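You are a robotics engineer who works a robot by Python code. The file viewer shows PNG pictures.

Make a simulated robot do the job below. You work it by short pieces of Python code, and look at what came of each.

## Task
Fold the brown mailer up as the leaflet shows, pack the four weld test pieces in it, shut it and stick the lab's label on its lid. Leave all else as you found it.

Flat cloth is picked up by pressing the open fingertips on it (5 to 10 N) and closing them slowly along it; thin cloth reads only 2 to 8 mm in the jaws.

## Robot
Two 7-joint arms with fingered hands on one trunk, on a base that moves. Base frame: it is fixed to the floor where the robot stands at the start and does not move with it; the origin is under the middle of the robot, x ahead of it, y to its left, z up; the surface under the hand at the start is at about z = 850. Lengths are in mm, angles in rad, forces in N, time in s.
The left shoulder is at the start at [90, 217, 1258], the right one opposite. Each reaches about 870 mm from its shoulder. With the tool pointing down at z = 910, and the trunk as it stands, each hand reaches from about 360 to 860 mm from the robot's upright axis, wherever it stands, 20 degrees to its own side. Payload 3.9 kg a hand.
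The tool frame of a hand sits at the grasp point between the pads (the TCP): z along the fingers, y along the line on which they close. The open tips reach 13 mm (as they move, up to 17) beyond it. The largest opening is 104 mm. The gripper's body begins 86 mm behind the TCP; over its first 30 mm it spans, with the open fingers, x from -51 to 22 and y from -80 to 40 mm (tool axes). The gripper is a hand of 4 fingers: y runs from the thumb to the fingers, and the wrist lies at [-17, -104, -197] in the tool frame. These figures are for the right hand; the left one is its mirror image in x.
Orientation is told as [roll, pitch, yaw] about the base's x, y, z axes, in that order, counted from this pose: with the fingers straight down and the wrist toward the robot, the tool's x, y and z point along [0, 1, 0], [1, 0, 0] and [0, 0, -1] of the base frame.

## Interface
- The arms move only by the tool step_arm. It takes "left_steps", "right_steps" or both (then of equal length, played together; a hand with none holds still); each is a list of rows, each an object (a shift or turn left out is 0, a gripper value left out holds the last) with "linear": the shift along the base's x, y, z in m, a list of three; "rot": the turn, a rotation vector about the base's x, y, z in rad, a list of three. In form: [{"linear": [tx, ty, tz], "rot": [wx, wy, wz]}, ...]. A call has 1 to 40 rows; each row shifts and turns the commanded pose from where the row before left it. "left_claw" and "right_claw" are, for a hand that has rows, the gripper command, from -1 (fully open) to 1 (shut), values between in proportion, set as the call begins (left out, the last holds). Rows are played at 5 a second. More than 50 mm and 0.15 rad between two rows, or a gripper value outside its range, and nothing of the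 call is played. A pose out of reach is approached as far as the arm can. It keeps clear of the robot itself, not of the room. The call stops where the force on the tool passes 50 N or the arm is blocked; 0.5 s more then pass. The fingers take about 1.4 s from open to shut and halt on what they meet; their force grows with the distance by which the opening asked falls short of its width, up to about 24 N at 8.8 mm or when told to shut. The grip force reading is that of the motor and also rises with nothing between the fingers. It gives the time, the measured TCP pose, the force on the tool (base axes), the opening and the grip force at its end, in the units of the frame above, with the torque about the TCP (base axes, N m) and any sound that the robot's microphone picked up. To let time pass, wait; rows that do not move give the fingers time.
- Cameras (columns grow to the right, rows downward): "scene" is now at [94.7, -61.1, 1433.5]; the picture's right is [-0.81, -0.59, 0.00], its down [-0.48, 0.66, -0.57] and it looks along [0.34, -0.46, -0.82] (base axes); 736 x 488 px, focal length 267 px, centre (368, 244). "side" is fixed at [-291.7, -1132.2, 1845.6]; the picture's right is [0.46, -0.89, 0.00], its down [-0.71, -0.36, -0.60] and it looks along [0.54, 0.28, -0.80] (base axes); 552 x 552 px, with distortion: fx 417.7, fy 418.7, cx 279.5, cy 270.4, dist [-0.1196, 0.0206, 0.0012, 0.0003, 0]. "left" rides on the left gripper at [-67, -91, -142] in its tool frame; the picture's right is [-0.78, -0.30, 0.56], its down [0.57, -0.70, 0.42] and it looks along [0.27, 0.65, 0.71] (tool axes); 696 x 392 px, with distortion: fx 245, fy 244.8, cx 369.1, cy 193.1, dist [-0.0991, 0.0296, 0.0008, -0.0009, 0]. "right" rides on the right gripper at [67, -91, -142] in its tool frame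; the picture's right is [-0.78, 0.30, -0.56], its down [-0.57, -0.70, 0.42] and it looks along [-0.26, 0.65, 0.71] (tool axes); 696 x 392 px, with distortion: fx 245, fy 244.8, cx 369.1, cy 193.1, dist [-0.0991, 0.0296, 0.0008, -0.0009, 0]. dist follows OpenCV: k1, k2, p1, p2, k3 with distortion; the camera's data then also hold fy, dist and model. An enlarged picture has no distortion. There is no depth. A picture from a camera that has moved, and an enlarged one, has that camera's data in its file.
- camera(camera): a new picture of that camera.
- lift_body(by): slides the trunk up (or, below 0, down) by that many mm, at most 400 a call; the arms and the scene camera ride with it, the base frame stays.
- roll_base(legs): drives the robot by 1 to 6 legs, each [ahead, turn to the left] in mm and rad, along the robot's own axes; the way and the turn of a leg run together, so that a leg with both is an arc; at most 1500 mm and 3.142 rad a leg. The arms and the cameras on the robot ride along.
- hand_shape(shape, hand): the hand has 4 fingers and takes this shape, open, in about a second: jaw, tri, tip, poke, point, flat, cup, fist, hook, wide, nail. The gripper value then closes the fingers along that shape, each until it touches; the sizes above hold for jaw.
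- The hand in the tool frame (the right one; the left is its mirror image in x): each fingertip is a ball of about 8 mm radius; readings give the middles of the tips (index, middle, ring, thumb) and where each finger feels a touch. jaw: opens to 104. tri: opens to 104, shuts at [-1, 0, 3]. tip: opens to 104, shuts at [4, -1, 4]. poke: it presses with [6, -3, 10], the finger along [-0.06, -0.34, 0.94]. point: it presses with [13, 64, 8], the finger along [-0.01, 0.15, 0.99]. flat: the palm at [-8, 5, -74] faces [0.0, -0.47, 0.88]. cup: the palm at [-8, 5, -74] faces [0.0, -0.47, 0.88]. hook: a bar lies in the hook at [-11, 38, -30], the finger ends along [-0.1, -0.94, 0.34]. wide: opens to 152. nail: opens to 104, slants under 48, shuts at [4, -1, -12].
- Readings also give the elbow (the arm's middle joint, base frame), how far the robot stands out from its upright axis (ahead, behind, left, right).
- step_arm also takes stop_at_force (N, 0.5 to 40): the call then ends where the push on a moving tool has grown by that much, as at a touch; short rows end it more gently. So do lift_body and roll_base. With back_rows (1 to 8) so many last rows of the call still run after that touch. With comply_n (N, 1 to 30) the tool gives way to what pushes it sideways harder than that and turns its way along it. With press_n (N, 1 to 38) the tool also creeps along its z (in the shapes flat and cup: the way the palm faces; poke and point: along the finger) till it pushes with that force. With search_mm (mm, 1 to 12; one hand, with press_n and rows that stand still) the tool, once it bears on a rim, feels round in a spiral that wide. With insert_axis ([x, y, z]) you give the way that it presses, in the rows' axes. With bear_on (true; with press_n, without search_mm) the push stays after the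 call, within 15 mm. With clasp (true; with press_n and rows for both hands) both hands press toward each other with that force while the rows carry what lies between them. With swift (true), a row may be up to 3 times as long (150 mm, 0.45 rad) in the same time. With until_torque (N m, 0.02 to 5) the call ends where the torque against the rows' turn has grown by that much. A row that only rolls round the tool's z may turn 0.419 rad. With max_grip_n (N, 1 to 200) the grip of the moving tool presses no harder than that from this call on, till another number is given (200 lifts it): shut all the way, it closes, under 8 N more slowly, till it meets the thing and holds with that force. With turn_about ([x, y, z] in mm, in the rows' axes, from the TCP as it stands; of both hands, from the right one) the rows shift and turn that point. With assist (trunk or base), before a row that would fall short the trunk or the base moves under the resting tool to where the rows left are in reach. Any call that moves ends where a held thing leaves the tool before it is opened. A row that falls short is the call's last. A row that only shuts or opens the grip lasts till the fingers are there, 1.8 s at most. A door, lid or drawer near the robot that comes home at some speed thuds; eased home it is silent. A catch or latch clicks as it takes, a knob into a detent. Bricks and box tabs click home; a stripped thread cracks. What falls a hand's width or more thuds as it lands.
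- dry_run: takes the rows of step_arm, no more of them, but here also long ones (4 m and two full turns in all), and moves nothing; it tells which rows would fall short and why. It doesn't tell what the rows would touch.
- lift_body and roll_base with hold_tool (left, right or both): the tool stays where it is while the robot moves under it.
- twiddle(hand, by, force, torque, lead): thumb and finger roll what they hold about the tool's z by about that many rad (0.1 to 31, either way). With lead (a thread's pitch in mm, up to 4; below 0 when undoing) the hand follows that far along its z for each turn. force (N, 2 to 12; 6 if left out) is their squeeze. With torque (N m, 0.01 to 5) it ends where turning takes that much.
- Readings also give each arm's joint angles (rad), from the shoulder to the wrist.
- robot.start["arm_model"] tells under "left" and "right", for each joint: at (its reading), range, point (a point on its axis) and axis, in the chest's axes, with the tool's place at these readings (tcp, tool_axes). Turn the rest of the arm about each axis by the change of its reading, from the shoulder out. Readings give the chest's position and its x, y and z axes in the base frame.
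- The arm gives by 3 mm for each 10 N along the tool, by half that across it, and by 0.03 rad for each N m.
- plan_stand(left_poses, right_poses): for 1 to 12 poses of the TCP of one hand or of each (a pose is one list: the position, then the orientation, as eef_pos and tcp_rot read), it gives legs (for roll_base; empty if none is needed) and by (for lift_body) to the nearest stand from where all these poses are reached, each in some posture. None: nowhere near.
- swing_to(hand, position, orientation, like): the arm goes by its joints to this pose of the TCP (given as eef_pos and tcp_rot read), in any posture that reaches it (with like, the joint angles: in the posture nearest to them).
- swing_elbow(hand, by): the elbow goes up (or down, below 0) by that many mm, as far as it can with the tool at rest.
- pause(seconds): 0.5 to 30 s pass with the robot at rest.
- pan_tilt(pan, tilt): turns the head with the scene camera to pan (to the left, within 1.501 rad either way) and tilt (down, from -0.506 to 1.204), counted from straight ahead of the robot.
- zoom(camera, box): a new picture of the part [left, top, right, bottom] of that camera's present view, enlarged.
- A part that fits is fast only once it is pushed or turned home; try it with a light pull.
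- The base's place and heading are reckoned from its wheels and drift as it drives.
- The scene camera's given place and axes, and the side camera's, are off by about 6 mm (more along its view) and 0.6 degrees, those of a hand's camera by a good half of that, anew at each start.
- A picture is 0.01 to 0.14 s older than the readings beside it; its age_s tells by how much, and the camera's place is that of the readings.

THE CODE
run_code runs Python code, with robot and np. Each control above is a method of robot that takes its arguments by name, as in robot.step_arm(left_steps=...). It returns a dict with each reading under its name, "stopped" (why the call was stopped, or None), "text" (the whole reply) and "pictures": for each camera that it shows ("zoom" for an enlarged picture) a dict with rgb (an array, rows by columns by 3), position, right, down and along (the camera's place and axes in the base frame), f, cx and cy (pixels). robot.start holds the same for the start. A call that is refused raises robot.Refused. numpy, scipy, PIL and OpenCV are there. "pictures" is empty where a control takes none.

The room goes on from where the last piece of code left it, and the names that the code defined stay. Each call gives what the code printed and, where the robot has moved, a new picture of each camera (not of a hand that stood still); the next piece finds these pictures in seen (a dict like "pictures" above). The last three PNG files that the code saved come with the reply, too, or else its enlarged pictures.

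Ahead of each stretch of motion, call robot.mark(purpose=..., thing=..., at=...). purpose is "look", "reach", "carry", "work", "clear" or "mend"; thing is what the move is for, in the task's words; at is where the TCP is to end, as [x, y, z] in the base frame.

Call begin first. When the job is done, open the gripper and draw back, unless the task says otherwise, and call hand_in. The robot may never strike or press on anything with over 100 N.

Request:
begin()

```text
The code runs in /workdir/runs/start0.
clock: 0.0
left_eef_pos: [597.8, -107.4, 1071.7]
left_tcp_rot: [-0.001, 0.0, -0.001]
left_ft_force: [0.1, 0.4, 1.3]
left_torque: [-0.02, 0.03, 0.0]
left_opening: 103.9
left_grip_force: 0.0
left_shape: jaw
left_fingertips: [[-12.2, 58.5, 3.4], [11.2, 60.0, 3.8], [34.1, 60.7, 0.4], [-0.3, -59.8, 0.9]]
left_joint angles: [1.637, 0.485, -1.286, 1.328, -2.061, 1.358, -1.913]
left_elbow: [380.8, 235.5, 1289.7]
right_eef_pos: [336.0, -505.3, 974.5]
right_tcp_rot: [-0.001, 0.0, 0.0]
right_ft_force: [0.0, -0.2, -0.2]
right_torque: [-0.02, 0.0, 0.04]
right_opening: 103.6
right_grip_force: 0.0
right_shape: jaw
right_fingertips: [[12.1, 59.2, 3.6], [-10.8, 60.0, 4.3], [-35.1, 58.9, 0.3], [0.3, -59.9, 1.2]]
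right_joint angles: [-0.072, 2.56, -0.887, 2.056, -2.302, -0.346, -1.822]
right_elbow: [100.4, -402.8, 1465.6]
trunk travel left (down, up): [-690.0, 250.0]
robot x, y, heading: [-2.6, 0.8, 0.0]
stands out: [674.0, 235.0, 303.0, 587.0]
chest position: [0.6, -0.0, 1236.1]
chest axes: [[1.0, 0.0, -0.0002], [0.0, 1.0, 0.0002], [0.0002, -0.0002, 1.0]]
head pan, tilt: [-0.941, 0.962]
at 0 s; pictures: scene, right, left, side
```

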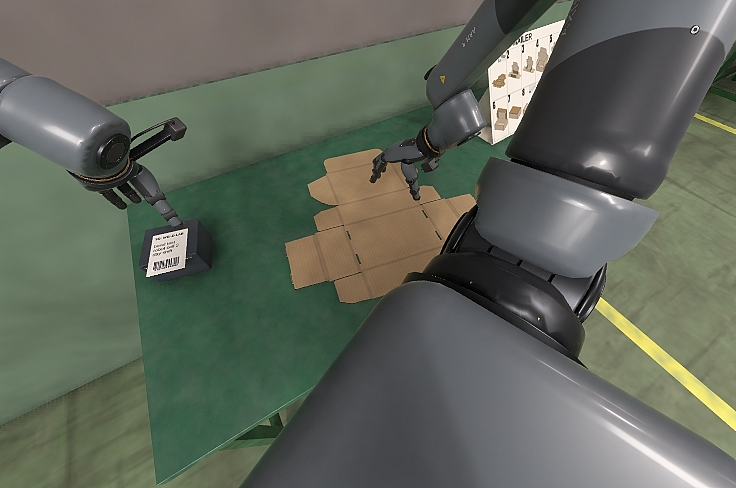

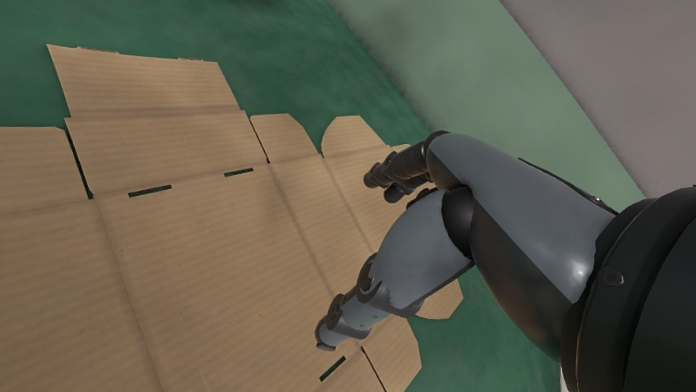

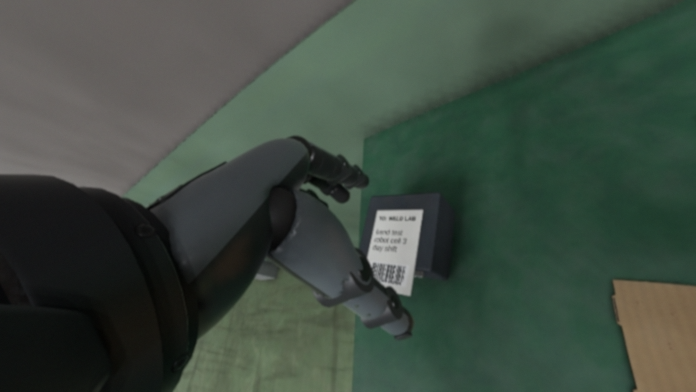

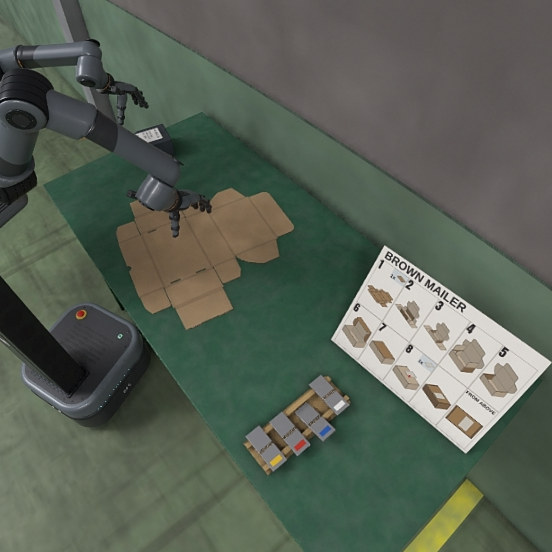

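```python
from PIL import Image
import cv2
print(robot.start.keys())
def save(p,name,scale=1):
    im=Image.fromarray(np.asarray(p['rgb']).astype(np.uint8))
    if scale!=1: im=im.resize((int(im.width*scale),int(im.height*scale)),Image.LANCZOS)
    im.save(name)
r=robot.zoom(camera='side',box=[325,240,552,467])
z=r['pictures']['zoom']; print({k:v for k,v in z.items() if k!='rgb'}, z['rgb'].shape)
save(z,'a.png',1.6)
print(r['text'])
print(robot.start['arm_model'])
```

```text
dict_keys(['stopped', 'text', 'clock', 'left_eef_pos', 'left_tcp_rot', 'left_ft_force', 'left_torque', 'left_opening', 'left_grip_force', 'left_shape', 'left_fingertips', 'left_joint angles', 'left_elbow', 'right_eef_pos', 'right_tcp_rot', 'right_ft_force', 'right_torque', 'right_opening', 'right_grip_force', 'right_shape', 'right_fingertips', 'right_joint angles', 'right_elbow', 'trunk travel left (down, up)', 'robot x, y, heading', 'stands out', 'chest position', 'chest axes', 'head pan, tilt', 'pictures', 'arm_model'])
{'position': array([ -291.7, -1132.2,  1845.6]), 'right': array([ 0.4577, -0.8891,  0.    ]), 'down': array([-0.7089, -0.365 , -0.6035]), 'along': array([ 0.5365,  0.2762, -0.7974]), 'f': 924.2, 'cx': -101.0, 'cy': 77.0, 'age_s': 0.08} (552, 552, 3)
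2.21 times; it has an f, cx and cy of its own
{'left': {'at': [1.63712, 0.48573, -1.28578, 1.32889, -2.06054, 1.35839, -1.91236], 'range': [[-1.15192, 2.96706], [-0.40143, 2.56563], [-2.56563, 2.56563], [0.03491, 2.51327], [-2.86234, 2.86234], [-2.00713, 2.00713], [-3.00197, 3.00197]], 'point': [[69.8, 153.8, 0.1], [90.3, 216.8, 21.0], [175.4, 230.4, 31.1], [378.6, 232.8, 54.8], [448.2, 144.0, 61.3], [491.9, -90.1, 33.1], [525.0, -90.1, -10.9]], 'axis': [[0.0, -0.9554, -0.2954], [-0.0665, -0.2947, 0.9533], [-0.9806, -0.1572, -0.117], [0.1156, 0.0179, -0.9931], [-0.3884, 0.921, -0.0287], [0.7524, 0.335, 0.5672], [-0.602, -0.0001, 0.7985]], 'slides': [False, False, False, False, False, False, False], 'tcp': [596.4, -106.9, -163.5], 'tool_axes': [[-0.0001, 1.0, 0.0001], [1.0, 0.0001, 0.0002], [0.0002, 0.0001, -1.0]]}, 'right': {'at': [-0.07069, 2.56005, -0.88645, 2.05617, -2.30279, -0.34505, -1.8223], 'range': [[-1.15192, 2.96706], [-0.40143, 2.56563], [-2.56563, 2.56563], [0.03491, 2.51327], [-2.86234, 2.86234], [-2.00713, 2.00713], [-3.00197, 3.00197]], 'point': [[69.8, -153.3, 0.1], [68.3, -222.8, 0.2], [72.2, -270.5, 72.5], [98.8, -401.4, 227.5], [162.7, -460.8, 155.5], [230.8, -521.5, -66.3], [264.0, -521.5, -110.2]], 'axis': [[0.0, -0.9553, 0.2957], [-0.9975, 0.0209, 0.0673], [0.0448, -0.5497, 0.8342], [0.8073, 0.5117, 0.2939], [0.4996, -0.3276, -0.8019], [-0.7732, 0.2488, -0.5833], [0.6022, -0.0001, -0.7983]], 'slides': [False, False, False, False, False, False, False], 'tcp': [335.4, -504.7, -262.8], 'tool_axes': [[-0.0001, 1.0, -0.0002], [1.0, 0.0001, 0.0005], [0.0005, -0.0002, -1.0]]}}
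at 0 s; pictures: a.png
```

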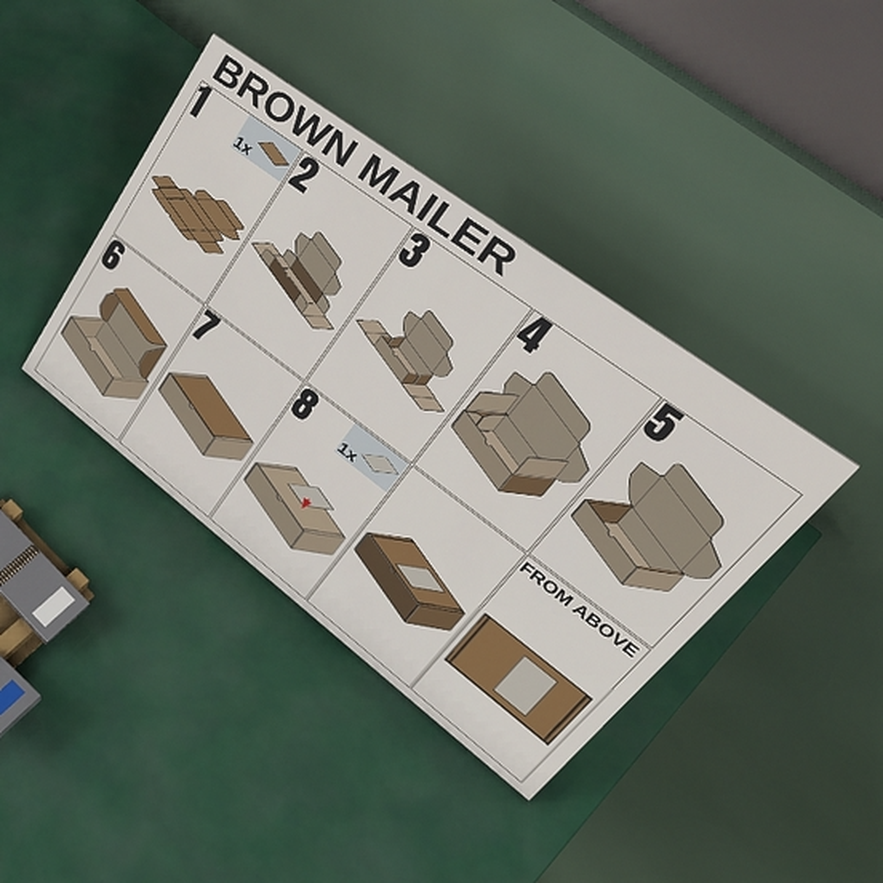

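```python
def ray(p,u,v):
    if 'dist' in p and p.get('dist') is not None:
        K=np.array([[p['f'],0,p['cx']],[0,p.get('fy',p['f']),p['cy']],[0,0,1.]])
        q=cv2.undistortPointsIter(np.array([[[u,v]]],float),K,np.array(p['dist'],float),None,None,(3,50,1e-9))[0,0]
    else: q=[(u-p['cx'])/p['f'],(v-p['cy'])/p['f']]
    d=np.array(p['right'])*q[0]+np.array(p['down'])*q[1]+np.array(p['along'])
    return np.array(p['position'],float),d/np.linalg.norm(d)
def hit(p,u,v,z):
    o,d=ray(p,u,v); return o+d*(z-o[2])/d[2]
def proj(p,X):
    X=np.asarray(X,float); D=X-np.array(p['position'])
    c=np.stack([D@np.array(p['right']),D@np.array(p['down']),D@np.array(p['along'])],-1)
    x=c[...,0]/c[...,2]; y=c[...,1]/c[...,2]
    if 'dist' in p and p.get('dist') is not None:
        k1,k2,p1,p2,k3=p['dist']; r2=x*x+y*y; g=1+k1*r2+k2*r2*r2+k3*r2**3
        x,y=x*g+2*p1*x*y+p2*(r2+2*x*x), y*g+p1*(r2+2*y*y)+2*p2*x*y
    return np.stack([p['cx']+p['f']*x,p['cy']+p.get('fy',p['f'])*y],-1)
print({k:v for k,v in robot.start['pictures']['side'].items() if k!='rgb'})
z0=z
C=np.array([[213,34],[859,466],[529,799],[22,368]])/1.6
dirs=np.array([ray(z0,*c)[1] for c in C])
# homography from leaflet plane to direction
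W,H=2000,1200
def cam_xy(d): return [d@z0['right']/(d@z0['along']),d@z0['down']/(d@z0['along'])]
Hm=cv2.getPerspectiveTransform(np.float32([[0,0],[W,0],[W,H],[0,H]]),np.float32([cam_xy(d) for d in dirs]))
out=np.zeros((H,W,3),np.uint8)
uu,vv=np.meshgrid(np.arange(W),np.arange(H))
q=np.stack([uu,vv,np.ones_like(uu)],-1)@Hm.T; q=q[...,:2]/q[...,2:]
for bx in [325,385,445,460]:
  for by in [240,300,360]:
    p=robot.zoom(camera='side',box=[bx,by,bx+92,by+92])['pictures']['zoom']
    mx=(p['cx']+p['f']*q[...,0]).astype(np.float32); my=(p['cy']+p['f']*q[...,1]).astype(np.float32)
    m=(mx>3)&(mx<548)&(my>3)&(my<548)
    w=cv2.remap(p['rgb'],mx,my,cv2.INTER_CUBIC); out[m]=w[m]
Image.fromarray(out[150:700,:1200]).resize((1800,825),Image.LANCZOS).save('a.png')
Image.fromarray(out[150:700,1100:]).resize((1620,990),Image.LANCZOS).save('b.png')
Image.fromarray(out[650:,:]).save('c.png')
```

```text
{'position': array([ -291.7, -1132.2,  1845.6]), 'right': array([ 0.4577, -0.8891,  0.    ]), 'down': array([-0.7089, -0.365 , -0.6035]), 'along': array([ 0.5365,  0.2762, -0.7974]), 'f': 417.7, 'cx': 279.5, 'cy': 270.4, 'fy': 418.7, 'dist': array([-0.1196,  0.0206,  0.0012,  0.0003,  0.    ]), 'model': 'radial', 'age_s': 0.08}
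at 0 s; pictures: a.png, b.png, c.png
```

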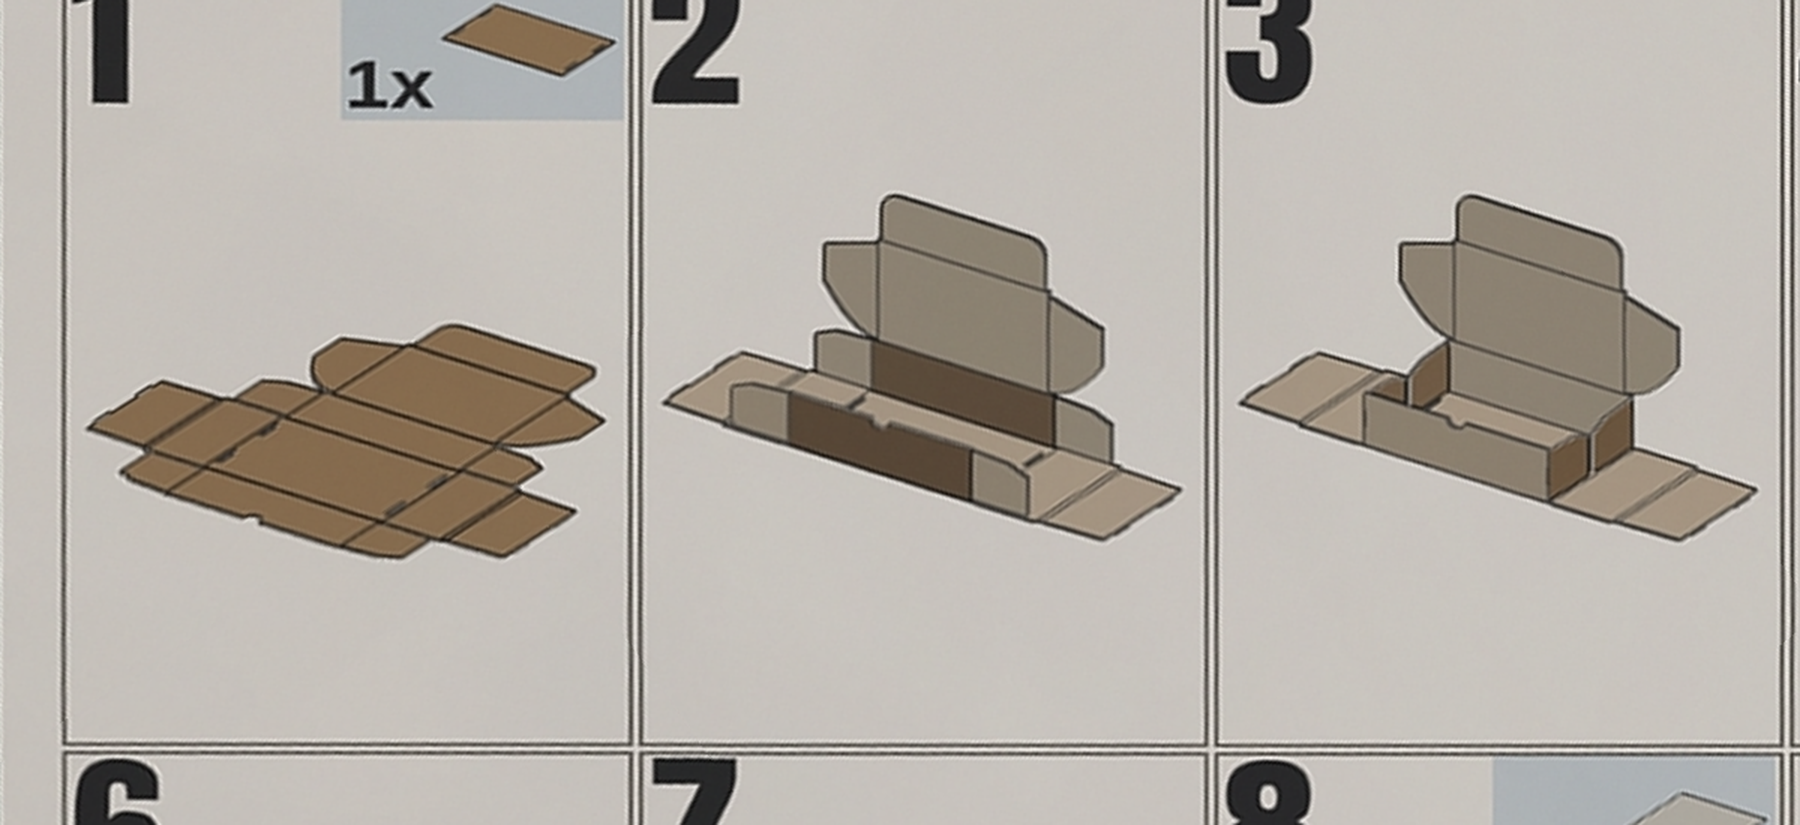

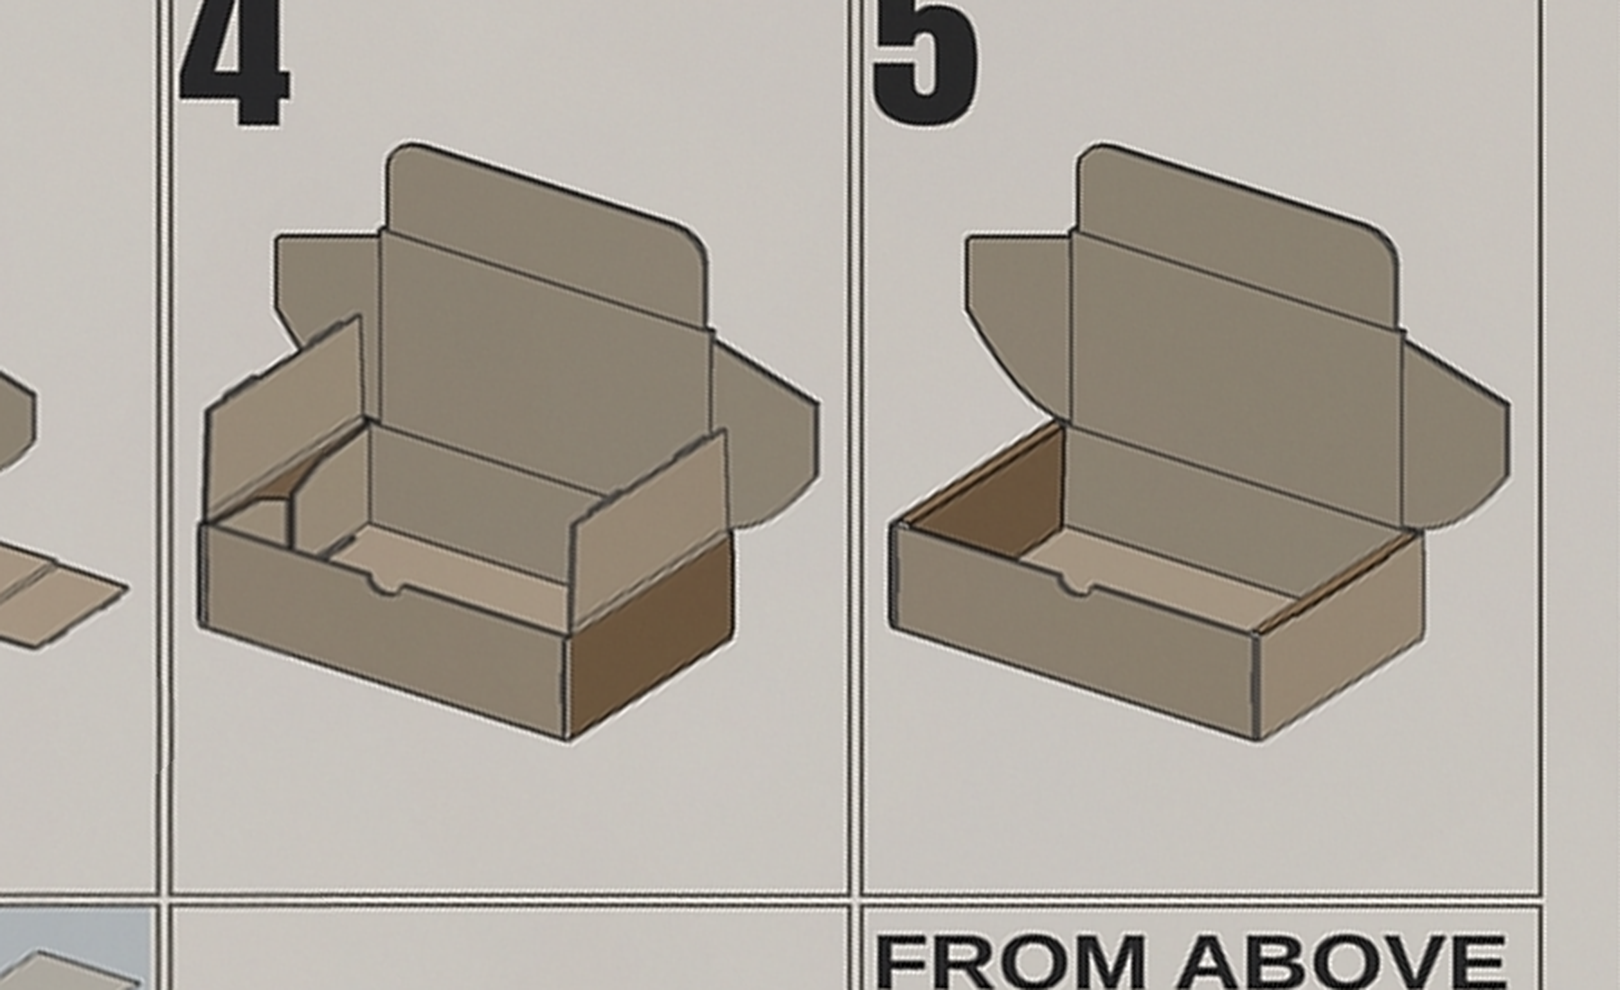

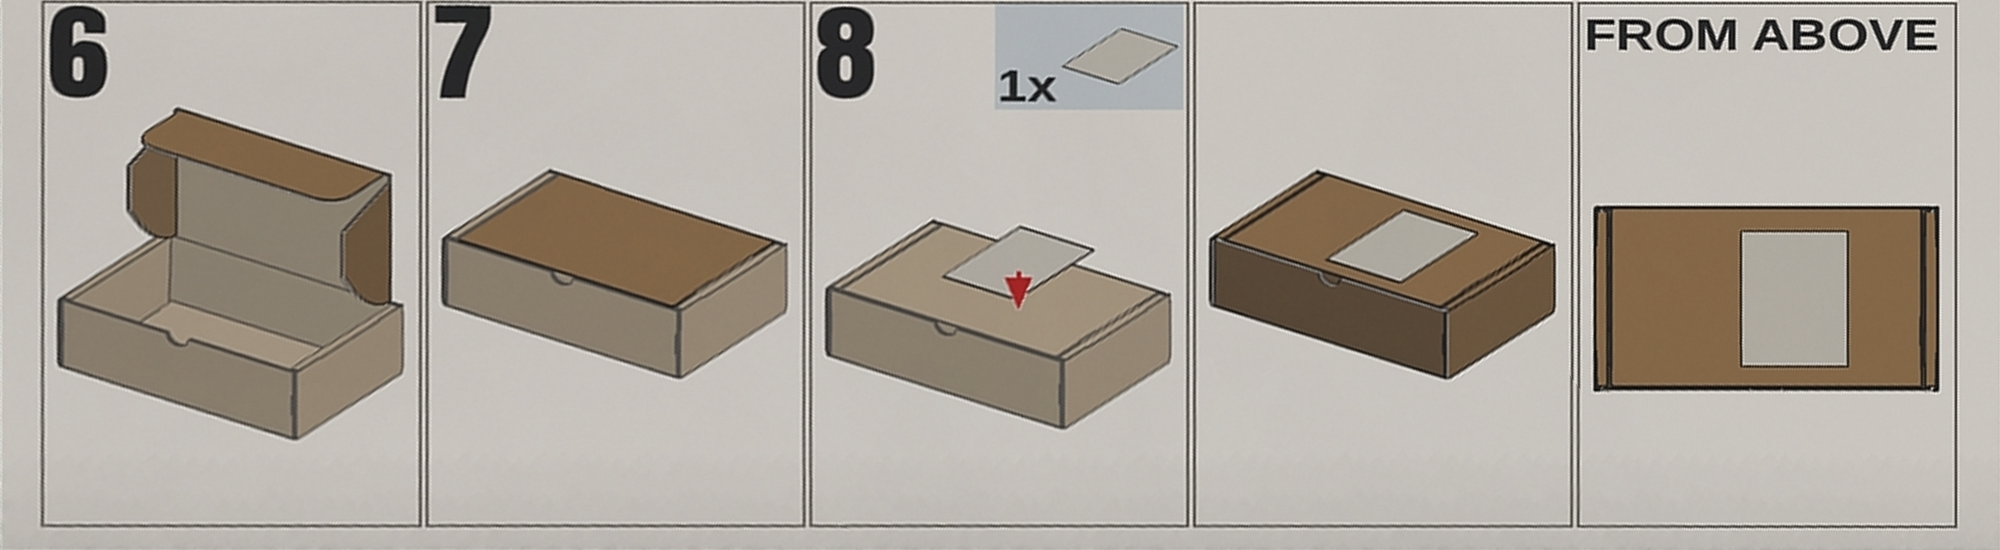

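```python
from PIL import ImageDraw
def shots(cam,box,n=(2,2)):
    l,t,r_,b=box; out=[]
    w=(r_-l)/n[0]; h=(b-t)/n[1]
    for i in range(n[0]):
        for j in range(n[1]):
            out.append(robot.zoom(camera=cam,box=[int(max(l+i*w-3,0)),int(max(t+j*h-3,0)),int(l+(i+1)*w+3),int(t+(j+1)*h+3)])['pictures']['zoom'])
    return out
def ortho(ps,x0,x1,y0,y1,z,s=2,grid=50,name=None):
    # picture: up = +x, left = +y
    if isinstance(ps,dict): ps=[ps]
    H=int((x1-x0)*s); W=int((y1-y0)*s)
    uu,vv=np.meshgrid(np.arange(W),np.arange(H))
    X=np.stack([x1-vv/s,y1-uu/s,np.full(uu.shape,z,float)],-1)
    out=np.zeros((H,W,3),np.uint8)
    for p in ps:
        q=proj(p,X).astype(np.float32); h,w=p['rgb'].shape[:2]
        D=X-p['position']; dep=D@p['along']
        m=(q[...,0]>1)&(q[...,0]<w-2)&(q[...,1]>1)&(q[...,1]<h-2)&(dep>0.4*np.linalg.norm(D,axis=-1))
        im=cv2.remap(np.ascontiguousarray(p['rgb']),q[...,0],q[...,1],cv2.INTER_CUBIC); out[m]=im[m]
    im=Image.fromarray(out); d=ImageDraw.Draw(im,'RGBA')
    if grid:
        for x in np.arange(np.ceil(x0/grid)*grid,x1,grid):
            d.line([(0,(x1-x)*s),(W,(x1-x)*s)],fill=(255,255,0,60)); d.text((2,(x1-x)*s),str(int(x)),fill=(255,255,0,255))
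        for y in np.arange(np.ceil(y0/grid)*grid,y1,grid):
            d.line([((y1-y)*s,0),((y1-y)*s,H)],fill=(255,255,0,60)); d.text(((y1-y)*s+2,2),str(int(y)),fill=(255,255,0,255))
    if name: im.save(name)
    return im
S0=robot.start['pictures']
ortho([S0['side']],100,900,-1500,100,850,s=1,grid=100,name='a.png')
ps_side=shots('side',[105,175,305,340],(2,2))
ortho(ps_side,150,720,-800,-220,850,s=2,name='b.png')
ps_scene=shots('scene',[275,140,490,310],(2,2))
ortho(ps_scene,150,720,-800,-220,850,s=2,name='c.png')
```

```text
at 0 s; pictures: a.png, b.png, c.png
```

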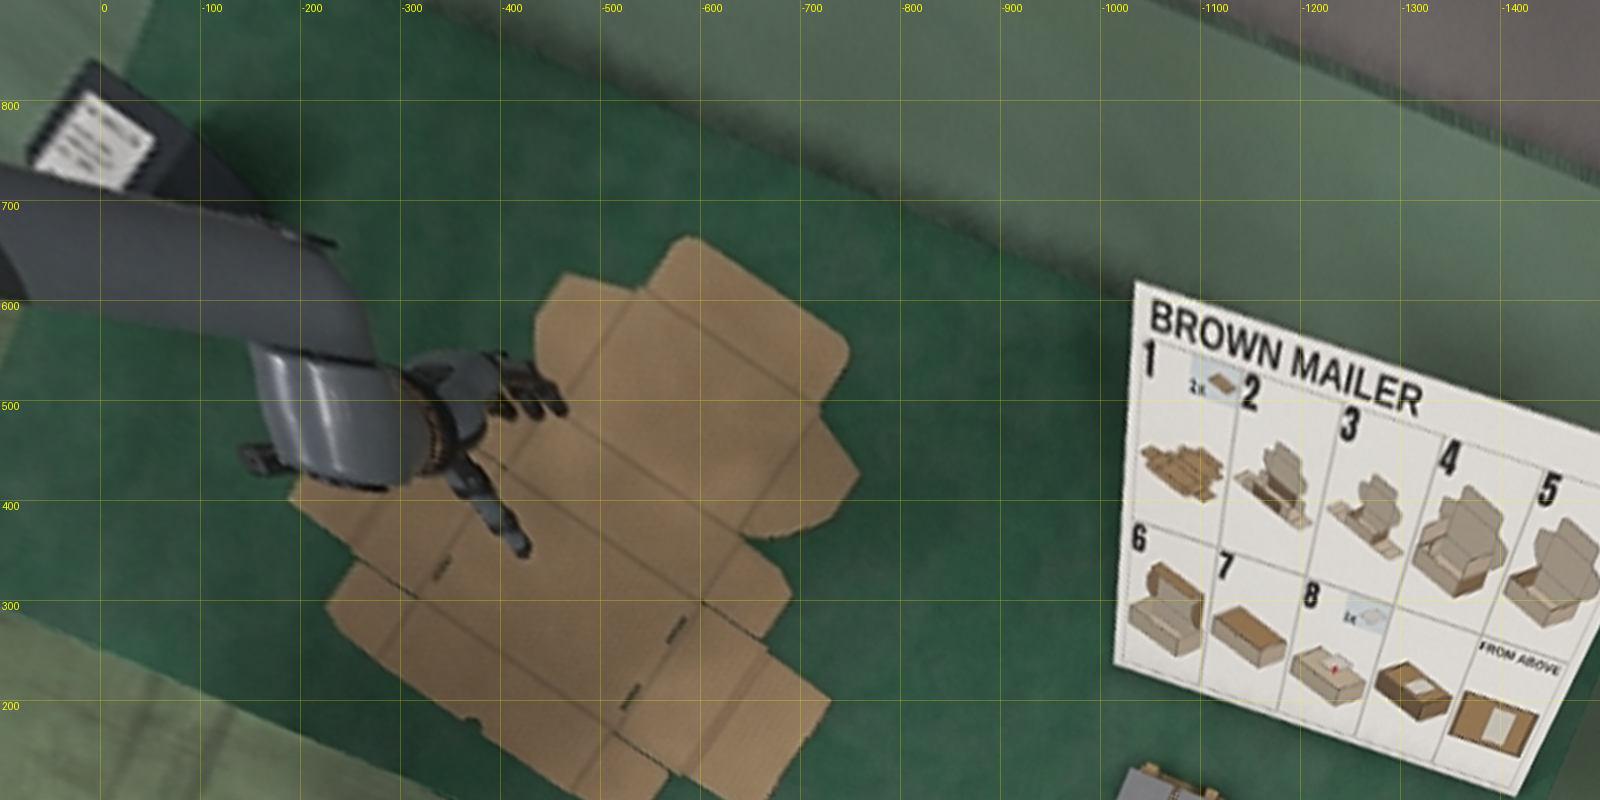

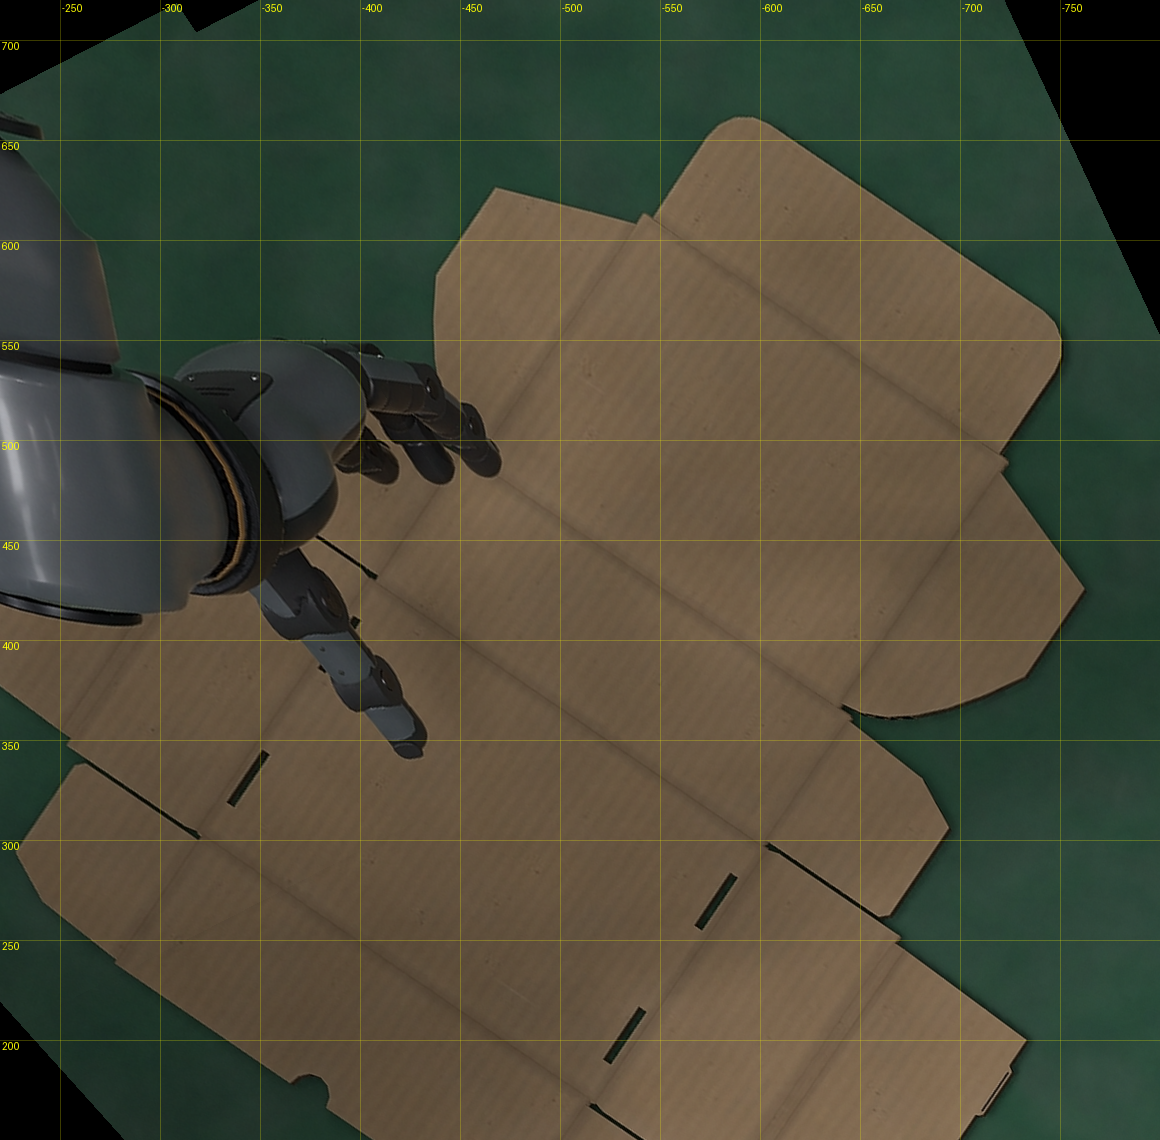

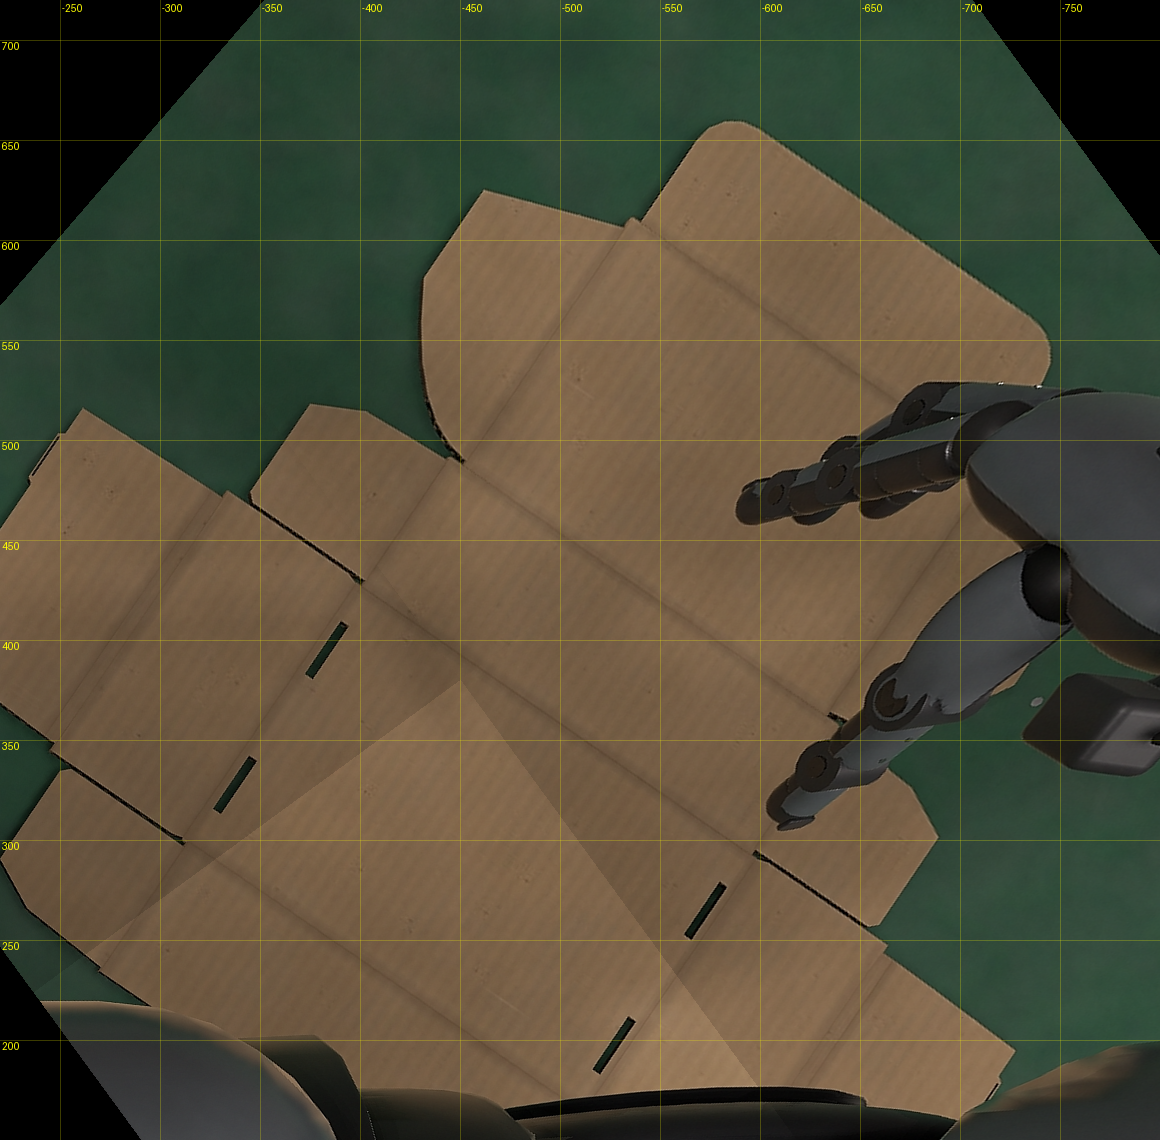

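```python
ortho([S0['side']],-450,900,-1500,250,850,s=0.8,grid=100,name='a.png')
p=robot.zoom(camera='side',box=[240,365,360,485])['pictures']['zoom']; save(p,'b.png',1.7); P_pieces=p
p=robot.zoom(camera='scene',box=[125,205,230,290])['pictures']['zoom']; save(p,'c.png',1.5); P_lab=p
```

```text
at 0 s; pictures: a.png, b.png, c.png
```

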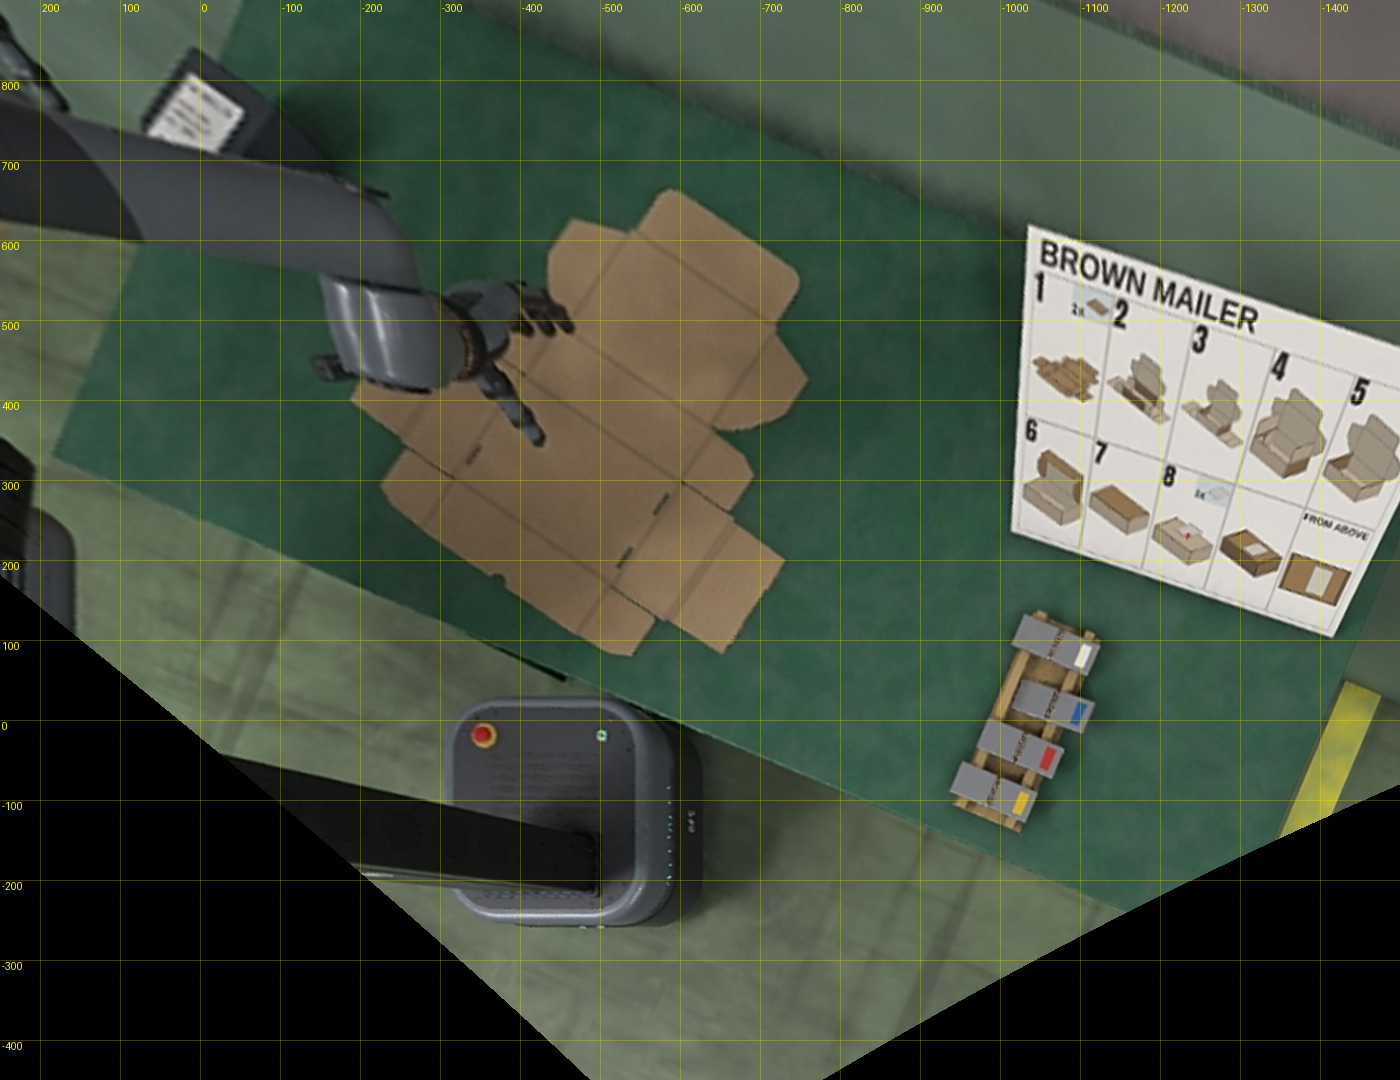

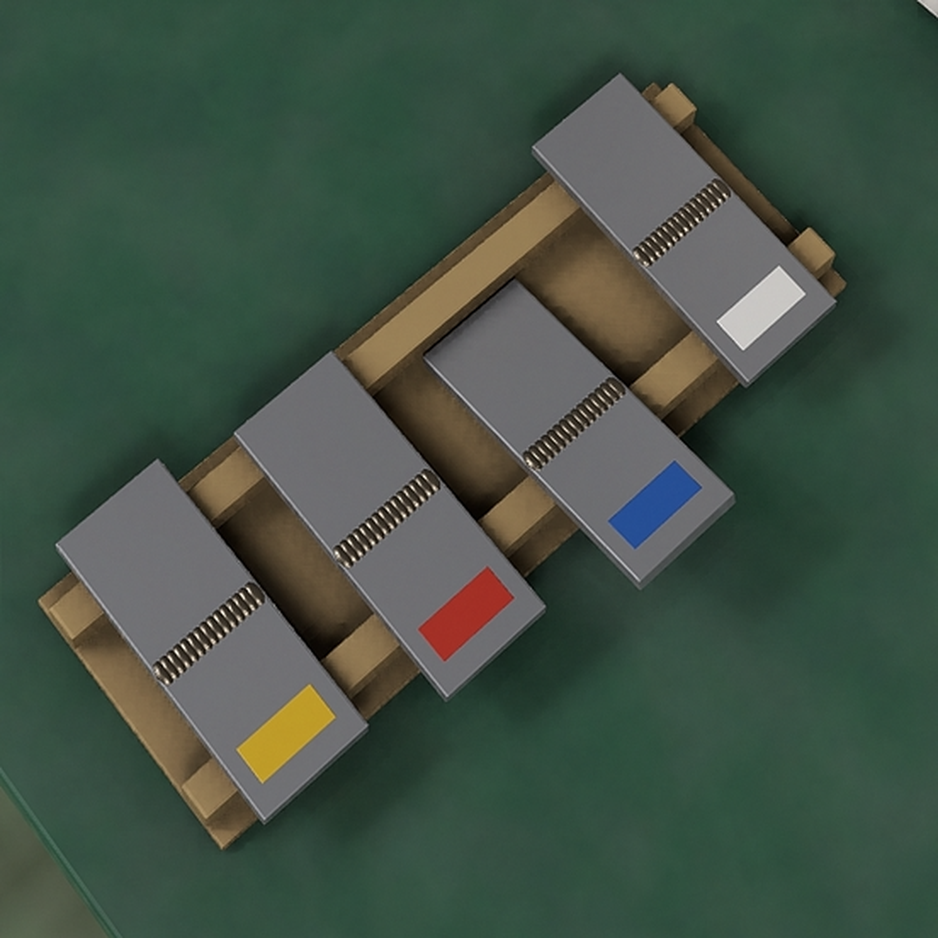

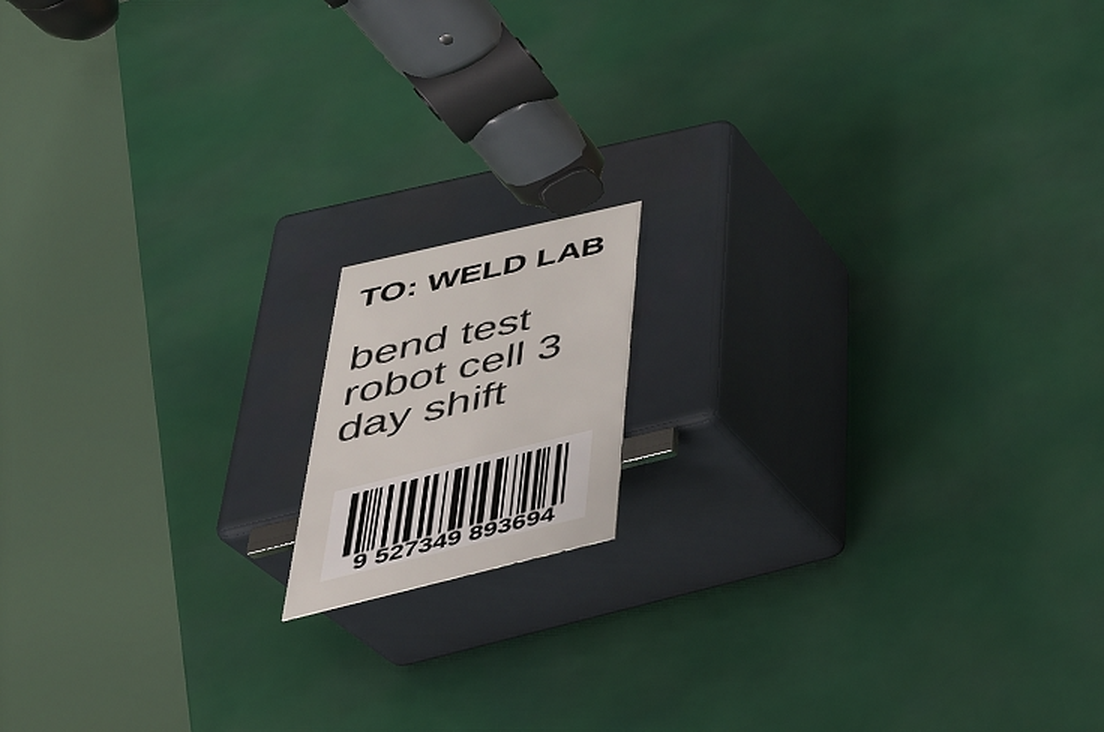

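```python
def Rz(a): return np.array([[np.cos(a),-np.sin(a),0],[np.sin(a),np.cos(a),0],[0,0,1.]])
def plane_img(ps,O,eu,ev,u0,u1,v0,v1,s=2,grid=50,name=None,gain=1.0,pts=None):
    # up = +u, left = +v
    if isinstance(ps,dict): ps=[ps]
    H=int((u1-u0)*s); W=int((v1-v0)*s)
    cc,rr=np.meshgrid(np.arange(W),np.arange(H))
    X=np.asarray(O)+(u1-rr/s)[...,None]*np.asarray(eu)+(v1-cc/s)[...,None]*np.asarray(ev)
    out=np.zeros((H,W,3),np.uint8)
    for p in ps:
        q=proj(p,X).astype(np.float32); h,w=p['rgb'].shape[:2]
        D=X-p['position']; dep=D@p['along']
        m=(q[...,0]>1)&(q[...,0]<w-2)&(q[...,1]>1)&(q[...,1]<h-2)&(dep>0.4*np.linalg.norm(D,axis=-1))
        im=cv2.remap(np.ascontiguousarray(p['rgb']),q[...,0],q[...,1],cv2.INTER_CUBIC); out[m]=im[m]
    out=np.clip(out*float(gain),0,255).astype(np.uint8)
    im=Image.fromarray(out); d=ImageDraw.Draw(im,'RGBA')
    if grid:
        for x in np.arange(np.ceil(u0/grid)*grid,u1,grid):
            d.line([(0,(u1-x)*s),(W,(u1-x)*s)],fill=(255,255,0,45)); d.text((2,(u1-x)*s),str(int(x)),fill=(255,255,0,255))
        for y in np.arange(np.ceil(v0/grid)*grid,v1,grid):
            d.line([((v1-y)*s,0),((v1-y)*s,H)],fill=(255,255,0,45)); d.text(((v1-y)*s+2,2),str(int(y)),fill=(255,255,0,255))
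    if name: im.save(name)
    return im
ang=np.radians(-34.2); Rb=Rz(ang)
plane_img(ps_side,[300,-461,852],Rb[:,0],Rb[:,1],-170,400,-300,300,s=2.5,name='a.png',gain=1.5)
plane_img(ps_scene,[296.5,-454,852],Rb[:,0],Rb[:,1],-170,400,-300,300,s=2.5,name='b.png',gain=1.5)
ps_r=shots('right',[0,20,480,388],(3,3))
plane_img(ps_r,[298,-457,852],Rb[:,0],Rb[:,1],-170,400,-300,300,s=2.5,name='c.png',gain=1.3)
```

```text
at 0 s; pictures: a.png, b.png, c.png
```

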